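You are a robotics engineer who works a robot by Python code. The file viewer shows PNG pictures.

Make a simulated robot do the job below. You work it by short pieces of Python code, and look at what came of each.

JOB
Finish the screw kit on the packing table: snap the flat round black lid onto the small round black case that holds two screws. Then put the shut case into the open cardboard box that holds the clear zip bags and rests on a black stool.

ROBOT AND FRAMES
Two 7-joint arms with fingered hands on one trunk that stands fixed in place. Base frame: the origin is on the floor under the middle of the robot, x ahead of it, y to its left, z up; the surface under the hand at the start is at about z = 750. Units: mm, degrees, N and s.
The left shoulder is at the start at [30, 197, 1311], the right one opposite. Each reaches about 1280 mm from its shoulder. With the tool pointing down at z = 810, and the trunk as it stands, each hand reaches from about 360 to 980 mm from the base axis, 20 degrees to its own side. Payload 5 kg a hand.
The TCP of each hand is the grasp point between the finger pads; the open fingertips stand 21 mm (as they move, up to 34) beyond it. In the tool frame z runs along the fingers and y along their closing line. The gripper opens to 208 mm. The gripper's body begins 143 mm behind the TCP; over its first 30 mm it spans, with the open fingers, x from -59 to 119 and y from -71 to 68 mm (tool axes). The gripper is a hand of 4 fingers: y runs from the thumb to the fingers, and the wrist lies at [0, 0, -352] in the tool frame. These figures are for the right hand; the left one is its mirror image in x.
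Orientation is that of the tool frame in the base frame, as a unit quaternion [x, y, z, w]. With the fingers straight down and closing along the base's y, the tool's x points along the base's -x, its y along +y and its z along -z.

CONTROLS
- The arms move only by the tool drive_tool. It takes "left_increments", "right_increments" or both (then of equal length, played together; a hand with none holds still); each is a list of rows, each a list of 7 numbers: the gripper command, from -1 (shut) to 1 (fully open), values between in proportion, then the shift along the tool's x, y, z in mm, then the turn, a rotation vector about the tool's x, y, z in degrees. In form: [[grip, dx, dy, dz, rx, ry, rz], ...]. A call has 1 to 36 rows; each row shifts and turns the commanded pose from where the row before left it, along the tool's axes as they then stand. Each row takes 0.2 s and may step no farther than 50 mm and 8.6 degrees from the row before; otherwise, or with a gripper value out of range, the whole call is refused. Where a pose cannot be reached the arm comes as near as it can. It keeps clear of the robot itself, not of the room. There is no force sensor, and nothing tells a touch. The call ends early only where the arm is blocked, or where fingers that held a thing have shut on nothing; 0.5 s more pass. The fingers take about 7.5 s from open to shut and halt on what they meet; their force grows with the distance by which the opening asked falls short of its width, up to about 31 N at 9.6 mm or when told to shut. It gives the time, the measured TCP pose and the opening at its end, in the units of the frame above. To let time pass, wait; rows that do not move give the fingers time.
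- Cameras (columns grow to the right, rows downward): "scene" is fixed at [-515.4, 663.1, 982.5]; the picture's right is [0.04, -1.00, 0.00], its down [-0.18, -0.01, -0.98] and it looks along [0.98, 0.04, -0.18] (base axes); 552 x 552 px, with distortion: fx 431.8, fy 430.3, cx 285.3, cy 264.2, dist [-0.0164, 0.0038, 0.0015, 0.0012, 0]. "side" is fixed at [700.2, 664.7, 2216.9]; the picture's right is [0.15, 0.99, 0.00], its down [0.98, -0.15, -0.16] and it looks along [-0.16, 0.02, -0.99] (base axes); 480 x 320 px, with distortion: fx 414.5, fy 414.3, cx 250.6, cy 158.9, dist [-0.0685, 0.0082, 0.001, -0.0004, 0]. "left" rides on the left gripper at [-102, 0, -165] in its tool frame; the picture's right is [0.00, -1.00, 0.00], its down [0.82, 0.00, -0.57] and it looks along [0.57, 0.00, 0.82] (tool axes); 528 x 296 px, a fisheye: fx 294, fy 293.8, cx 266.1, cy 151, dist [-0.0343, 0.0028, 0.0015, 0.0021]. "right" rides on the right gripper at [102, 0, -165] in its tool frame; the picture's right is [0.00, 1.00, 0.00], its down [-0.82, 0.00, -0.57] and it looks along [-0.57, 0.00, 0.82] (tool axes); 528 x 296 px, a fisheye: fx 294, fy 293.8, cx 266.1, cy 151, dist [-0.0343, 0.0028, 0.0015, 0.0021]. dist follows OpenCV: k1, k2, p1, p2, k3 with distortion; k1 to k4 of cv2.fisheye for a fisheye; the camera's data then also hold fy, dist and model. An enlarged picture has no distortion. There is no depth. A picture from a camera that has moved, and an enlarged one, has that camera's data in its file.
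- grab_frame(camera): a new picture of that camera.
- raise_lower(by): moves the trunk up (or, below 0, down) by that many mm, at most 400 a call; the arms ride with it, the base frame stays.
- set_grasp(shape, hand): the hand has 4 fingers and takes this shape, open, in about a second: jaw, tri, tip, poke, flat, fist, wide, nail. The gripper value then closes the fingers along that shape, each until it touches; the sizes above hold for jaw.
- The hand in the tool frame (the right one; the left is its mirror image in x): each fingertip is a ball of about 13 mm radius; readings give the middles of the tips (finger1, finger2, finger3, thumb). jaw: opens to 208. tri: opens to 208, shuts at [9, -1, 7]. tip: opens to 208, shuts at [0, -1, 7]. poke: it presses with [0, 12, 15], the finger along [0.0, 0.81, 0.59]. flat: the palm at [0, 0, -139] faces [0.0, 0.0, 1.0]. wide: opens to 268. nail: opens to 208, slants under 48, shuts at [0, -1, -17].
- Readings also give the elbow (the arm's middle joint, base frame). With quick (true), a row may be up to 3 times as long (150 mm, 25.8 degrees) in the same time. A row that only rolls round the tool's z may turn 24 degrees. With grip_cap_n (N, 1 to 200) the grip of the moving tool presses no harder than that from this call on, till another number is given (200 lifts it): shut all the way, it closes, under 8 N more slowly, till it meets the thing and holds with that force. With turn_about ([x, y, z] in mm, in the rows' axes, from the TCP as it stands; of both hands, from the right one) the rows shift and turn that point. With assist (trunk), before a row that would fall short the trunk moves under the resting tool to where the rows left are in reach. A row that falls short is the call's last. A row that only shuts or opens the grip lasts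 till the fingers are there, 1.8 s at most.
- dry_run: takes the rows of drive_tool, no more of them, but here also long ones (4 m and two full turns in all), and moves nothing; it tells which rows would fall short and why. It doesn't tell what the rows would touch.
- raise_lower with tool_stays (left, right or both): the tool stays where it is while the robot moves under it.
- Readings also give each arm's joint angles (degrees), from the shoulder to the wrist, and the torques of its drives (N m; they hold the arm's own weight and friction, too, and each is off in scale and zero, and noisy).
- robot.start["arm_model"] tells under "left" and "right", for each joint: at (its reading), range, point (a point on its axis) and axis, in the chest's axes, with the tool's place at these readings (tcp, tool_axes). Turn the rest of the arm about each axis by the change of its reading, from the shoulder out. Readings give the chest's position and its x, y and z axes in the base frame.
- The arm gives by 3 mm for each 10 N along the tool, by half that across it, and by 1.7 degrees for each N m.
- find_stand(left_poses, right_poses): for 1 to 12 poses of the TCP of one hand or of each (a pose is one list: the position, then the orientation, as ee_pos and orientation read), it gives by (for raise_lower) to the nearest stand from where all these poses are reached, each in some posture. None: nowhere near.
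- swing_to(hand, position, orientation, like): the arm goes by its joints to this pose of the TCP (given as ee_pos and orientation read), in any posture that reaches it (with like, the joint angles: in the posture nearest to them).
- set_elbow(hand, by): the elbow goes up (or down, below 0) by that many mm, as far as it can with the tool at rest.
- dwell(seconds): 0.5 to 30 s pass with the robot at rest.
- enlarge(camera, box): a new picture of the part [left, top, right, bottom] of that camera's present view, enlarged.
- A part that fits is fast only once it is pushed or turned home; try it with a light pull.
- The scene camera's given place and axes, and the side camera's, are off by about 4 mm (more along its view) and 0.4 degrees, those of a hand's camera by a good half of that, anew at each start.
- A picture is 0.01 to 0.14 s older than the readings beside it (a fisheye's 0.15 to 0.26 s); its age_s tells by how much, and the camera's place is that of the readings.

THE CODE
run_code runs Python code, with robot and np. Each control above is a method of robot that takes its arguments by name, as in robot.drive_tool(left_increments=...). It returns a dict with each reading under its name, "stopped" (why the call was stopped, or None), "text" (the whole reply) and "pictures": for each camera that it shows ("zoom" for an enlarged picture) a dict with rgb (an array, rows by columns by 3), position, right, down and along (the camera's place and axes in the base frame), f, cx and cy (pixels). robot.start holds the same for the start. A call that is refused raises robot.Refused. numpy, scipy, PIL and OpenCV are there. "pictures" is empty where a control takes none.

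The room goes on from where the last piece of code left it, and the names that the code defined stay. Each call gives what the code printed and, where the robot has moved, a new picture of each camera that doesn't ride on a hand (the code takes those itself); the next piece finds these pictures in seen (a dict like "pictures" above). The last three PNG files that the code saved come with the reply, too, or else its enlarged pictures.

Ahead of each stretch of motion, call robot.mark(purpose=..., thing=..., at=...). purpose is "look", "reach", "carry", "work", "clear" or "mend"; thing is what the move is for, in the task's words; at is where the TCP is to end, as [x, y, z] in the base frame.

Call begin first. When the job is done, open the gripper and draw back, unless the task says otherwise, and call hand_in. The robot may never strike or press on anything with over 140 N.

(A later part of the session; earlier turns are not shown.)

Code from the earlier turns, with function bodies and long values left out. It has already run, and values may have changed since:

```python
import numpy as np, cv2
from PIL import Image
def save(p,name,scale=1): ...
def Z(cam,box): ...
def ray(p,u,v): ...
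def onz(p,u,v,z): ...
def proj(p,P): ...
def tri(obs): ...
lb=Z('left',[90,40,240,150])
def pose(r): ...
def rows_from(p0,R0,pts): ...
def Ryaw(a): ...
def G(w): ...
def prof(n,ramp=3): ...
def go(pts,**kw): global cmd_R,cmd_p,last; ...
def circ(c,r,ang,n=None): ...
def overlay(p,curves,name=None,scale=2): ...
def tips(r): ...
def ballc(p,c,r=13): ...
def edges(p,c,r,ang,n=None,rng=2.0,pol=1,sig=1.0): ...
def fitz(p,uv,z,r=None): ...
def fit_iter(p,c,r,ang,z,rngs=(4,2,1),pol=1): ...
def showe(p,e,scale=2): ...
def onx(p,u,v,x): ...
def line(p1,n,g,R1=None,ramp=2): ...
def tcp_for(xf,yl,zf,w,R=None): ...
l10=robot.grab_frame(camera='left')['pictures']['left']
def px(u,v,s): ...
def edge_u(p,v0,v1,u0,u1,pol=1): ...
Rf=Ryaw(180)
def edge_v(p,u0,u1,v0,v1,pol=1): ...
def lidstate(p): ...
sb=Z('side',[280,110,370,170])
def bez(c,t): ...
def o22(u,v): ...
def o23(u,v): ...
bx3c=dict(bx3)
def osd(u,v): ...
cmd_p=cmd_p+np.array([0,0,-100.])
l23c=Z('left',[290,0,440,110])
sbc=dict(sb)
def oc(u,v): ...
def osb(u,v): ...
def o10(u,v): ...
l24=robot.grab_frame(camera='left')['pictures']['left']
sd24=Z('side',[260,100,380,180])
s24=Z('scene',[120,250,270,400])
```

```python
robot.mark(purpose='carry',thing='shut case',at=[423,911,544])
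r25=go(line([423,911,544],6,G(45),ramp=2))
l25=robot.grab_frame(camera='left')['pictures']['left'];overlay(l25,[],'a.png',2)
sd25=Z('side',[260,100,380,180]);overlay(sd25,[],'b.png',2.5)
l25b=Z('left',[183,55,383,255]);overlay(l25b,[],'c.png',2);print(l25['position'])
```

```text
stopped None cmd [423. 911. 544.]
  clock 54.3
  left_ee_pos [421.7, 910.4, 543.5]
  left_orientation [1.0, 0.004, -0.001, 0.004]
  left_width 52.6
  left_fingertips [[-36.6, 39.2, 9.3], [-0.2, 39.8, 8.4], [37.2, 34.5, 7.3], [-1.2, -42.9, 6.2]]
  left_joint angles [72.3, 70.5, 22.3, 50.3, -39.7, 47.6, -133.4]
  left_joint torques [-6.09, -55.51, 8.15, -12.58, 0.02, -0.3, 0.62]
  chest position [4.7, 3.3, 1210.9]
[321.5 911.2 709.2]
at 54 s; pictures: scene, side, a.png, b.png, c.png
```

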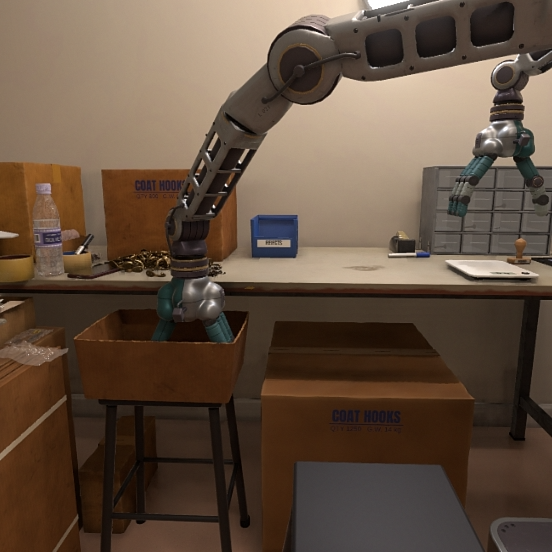

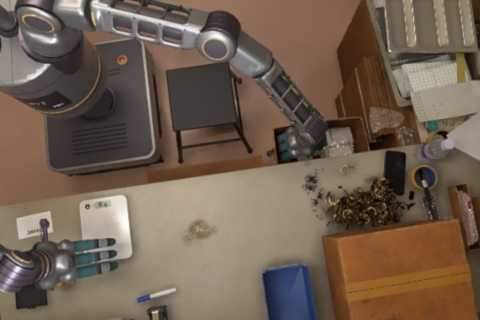

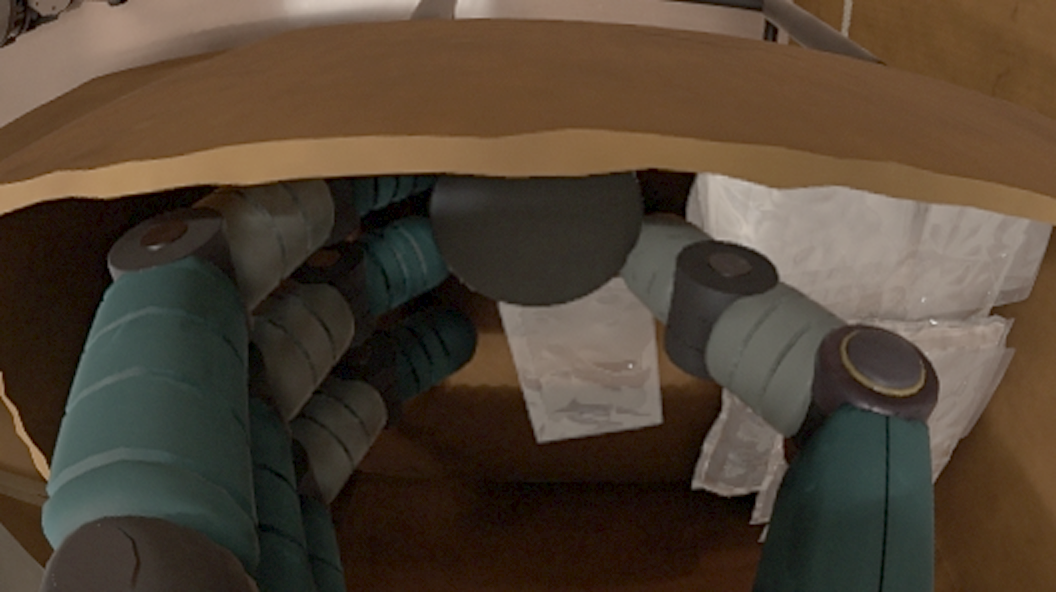

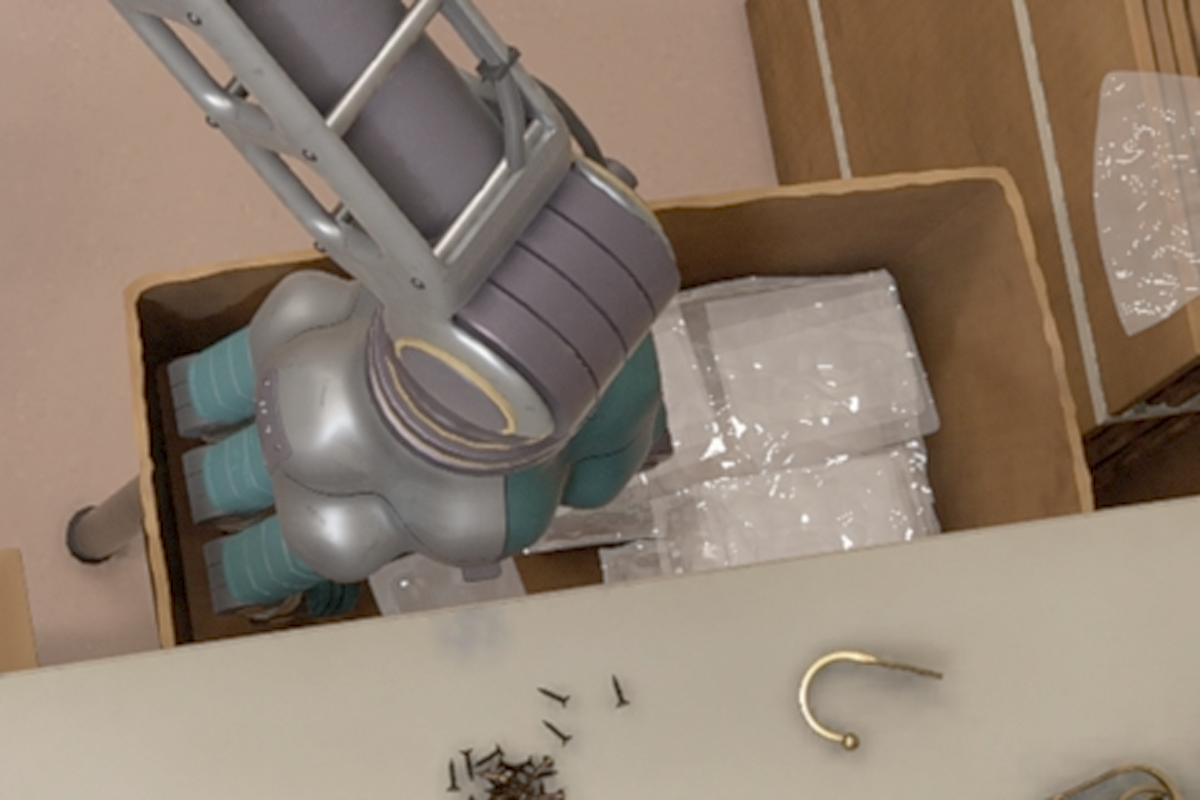

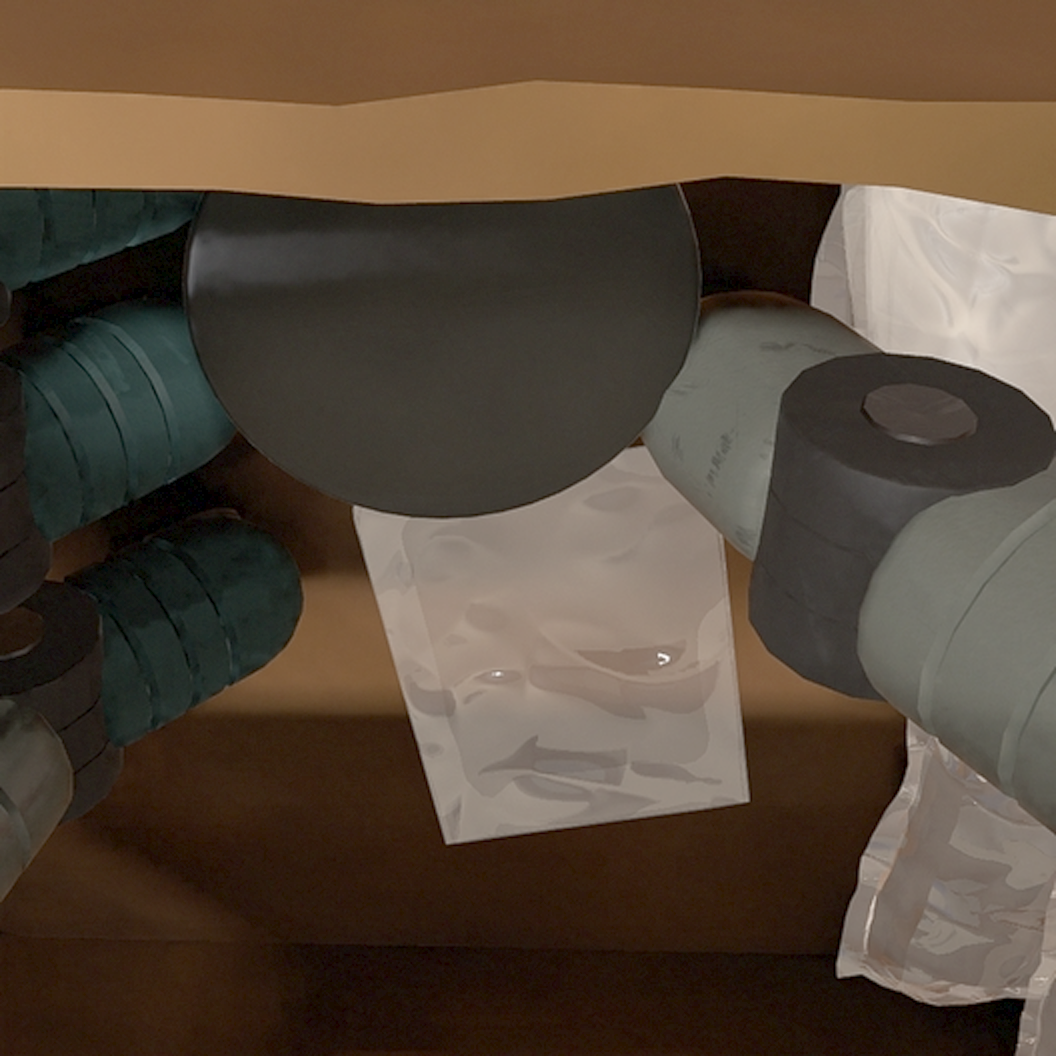

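```python
t=tri([(l25b,*px(353,508,2)),osd(294,459)]);print('floor',t)
assert t[0][2]>512
b=cmd_p.copy()
robot.mark(purpose='clear',thing='shut case',at=[423,911,830])
pts=[(G(64),b,Rf)]
for dz in (4,13,28,50,80,115,152,190,225,255,276,286):
    pts.append((G(64) if dz<140 else G(100),b+[0,0,dz],Rf))
r26=go(pts)
l26=robot.grab_frame(camera='left')['pictures']['left'];overlay(l26,[],'a.png',2)
l26b=Z('left',[215,0,315,70]);overlay(l26b,[],'b.png',2)
s26=Z('scene',[0,140,300,440]);save(s26,'c.png',2)
```

```text
floor (array([452.021, 897.777, 521.353]), [1.1, 1.1])
stopped None cmd [423. 911. 830.]
  clock 57.9
  left_ee_pos [422.4, 911.5, 831.1]
  left_orientation [1.0, 0.003, 0.0, 0.001]
  left_width 98.5
  left_fingertips [[-36.7, 62.3, 8.7], [0.1, 61.7, 9.2], [36.9, 62.0, 7.6], [0.1, -64.2, 5.7]]
  left_joint angles [74.8, 43.9, 26.8, 68.1, -34.6, 57.6, -131.7]
  left_joint torques [-5.41, -56.17, 10.47, -15.38, 0.24, -0.19, 0.53]
  chest position [4.7, 3.5, 1211.3]
at 58 s; pictures: scene, side, a.png, b.png, c.png
```

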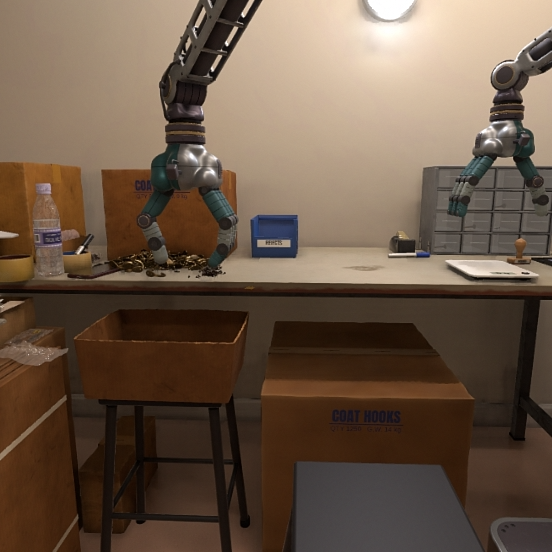

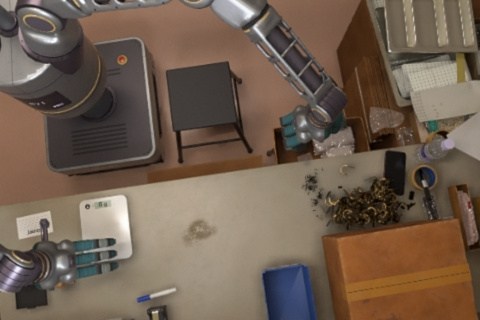

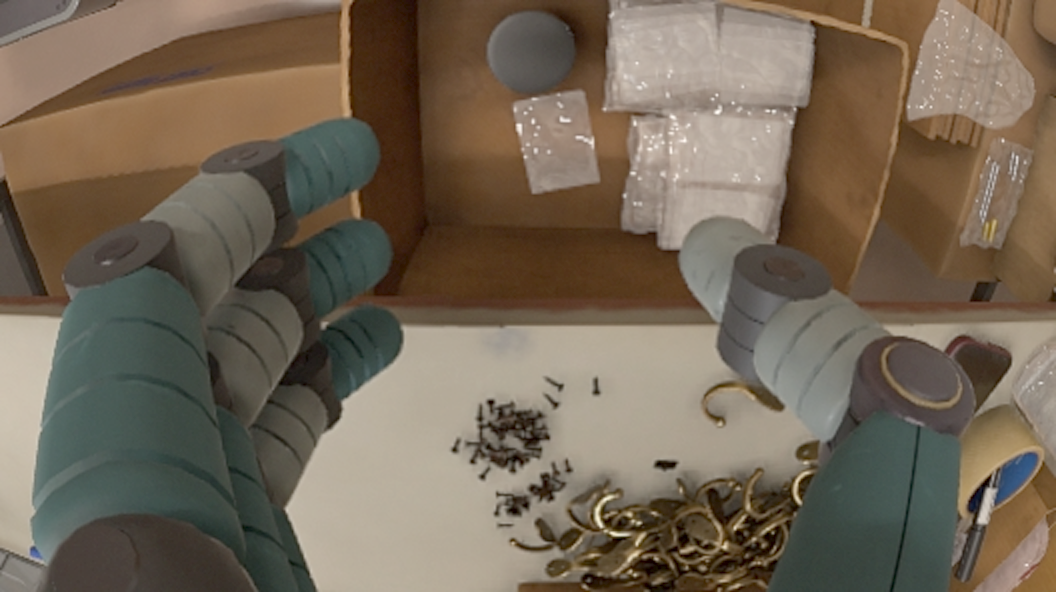

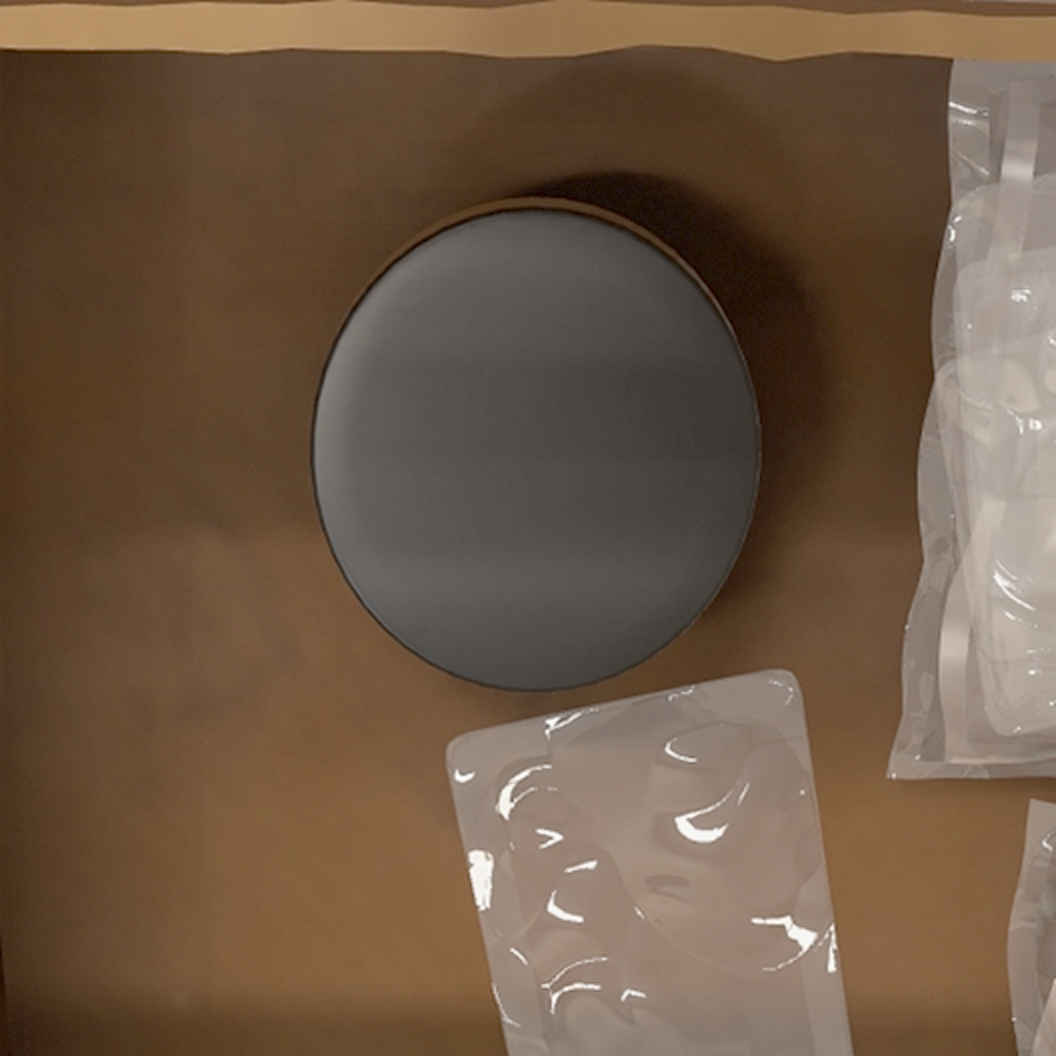

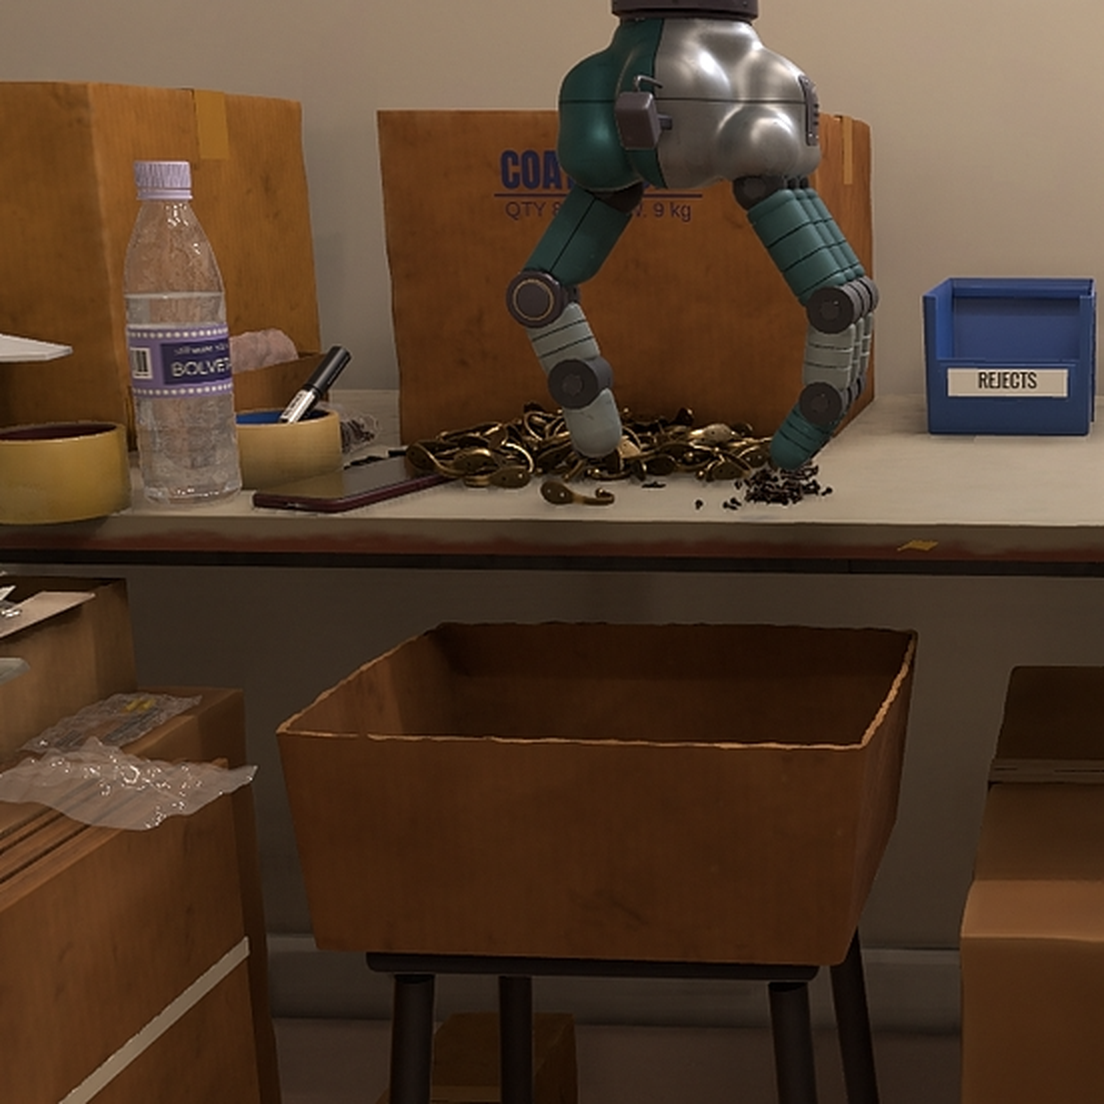

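Request:
hand_in()

```text
Handed in.
```

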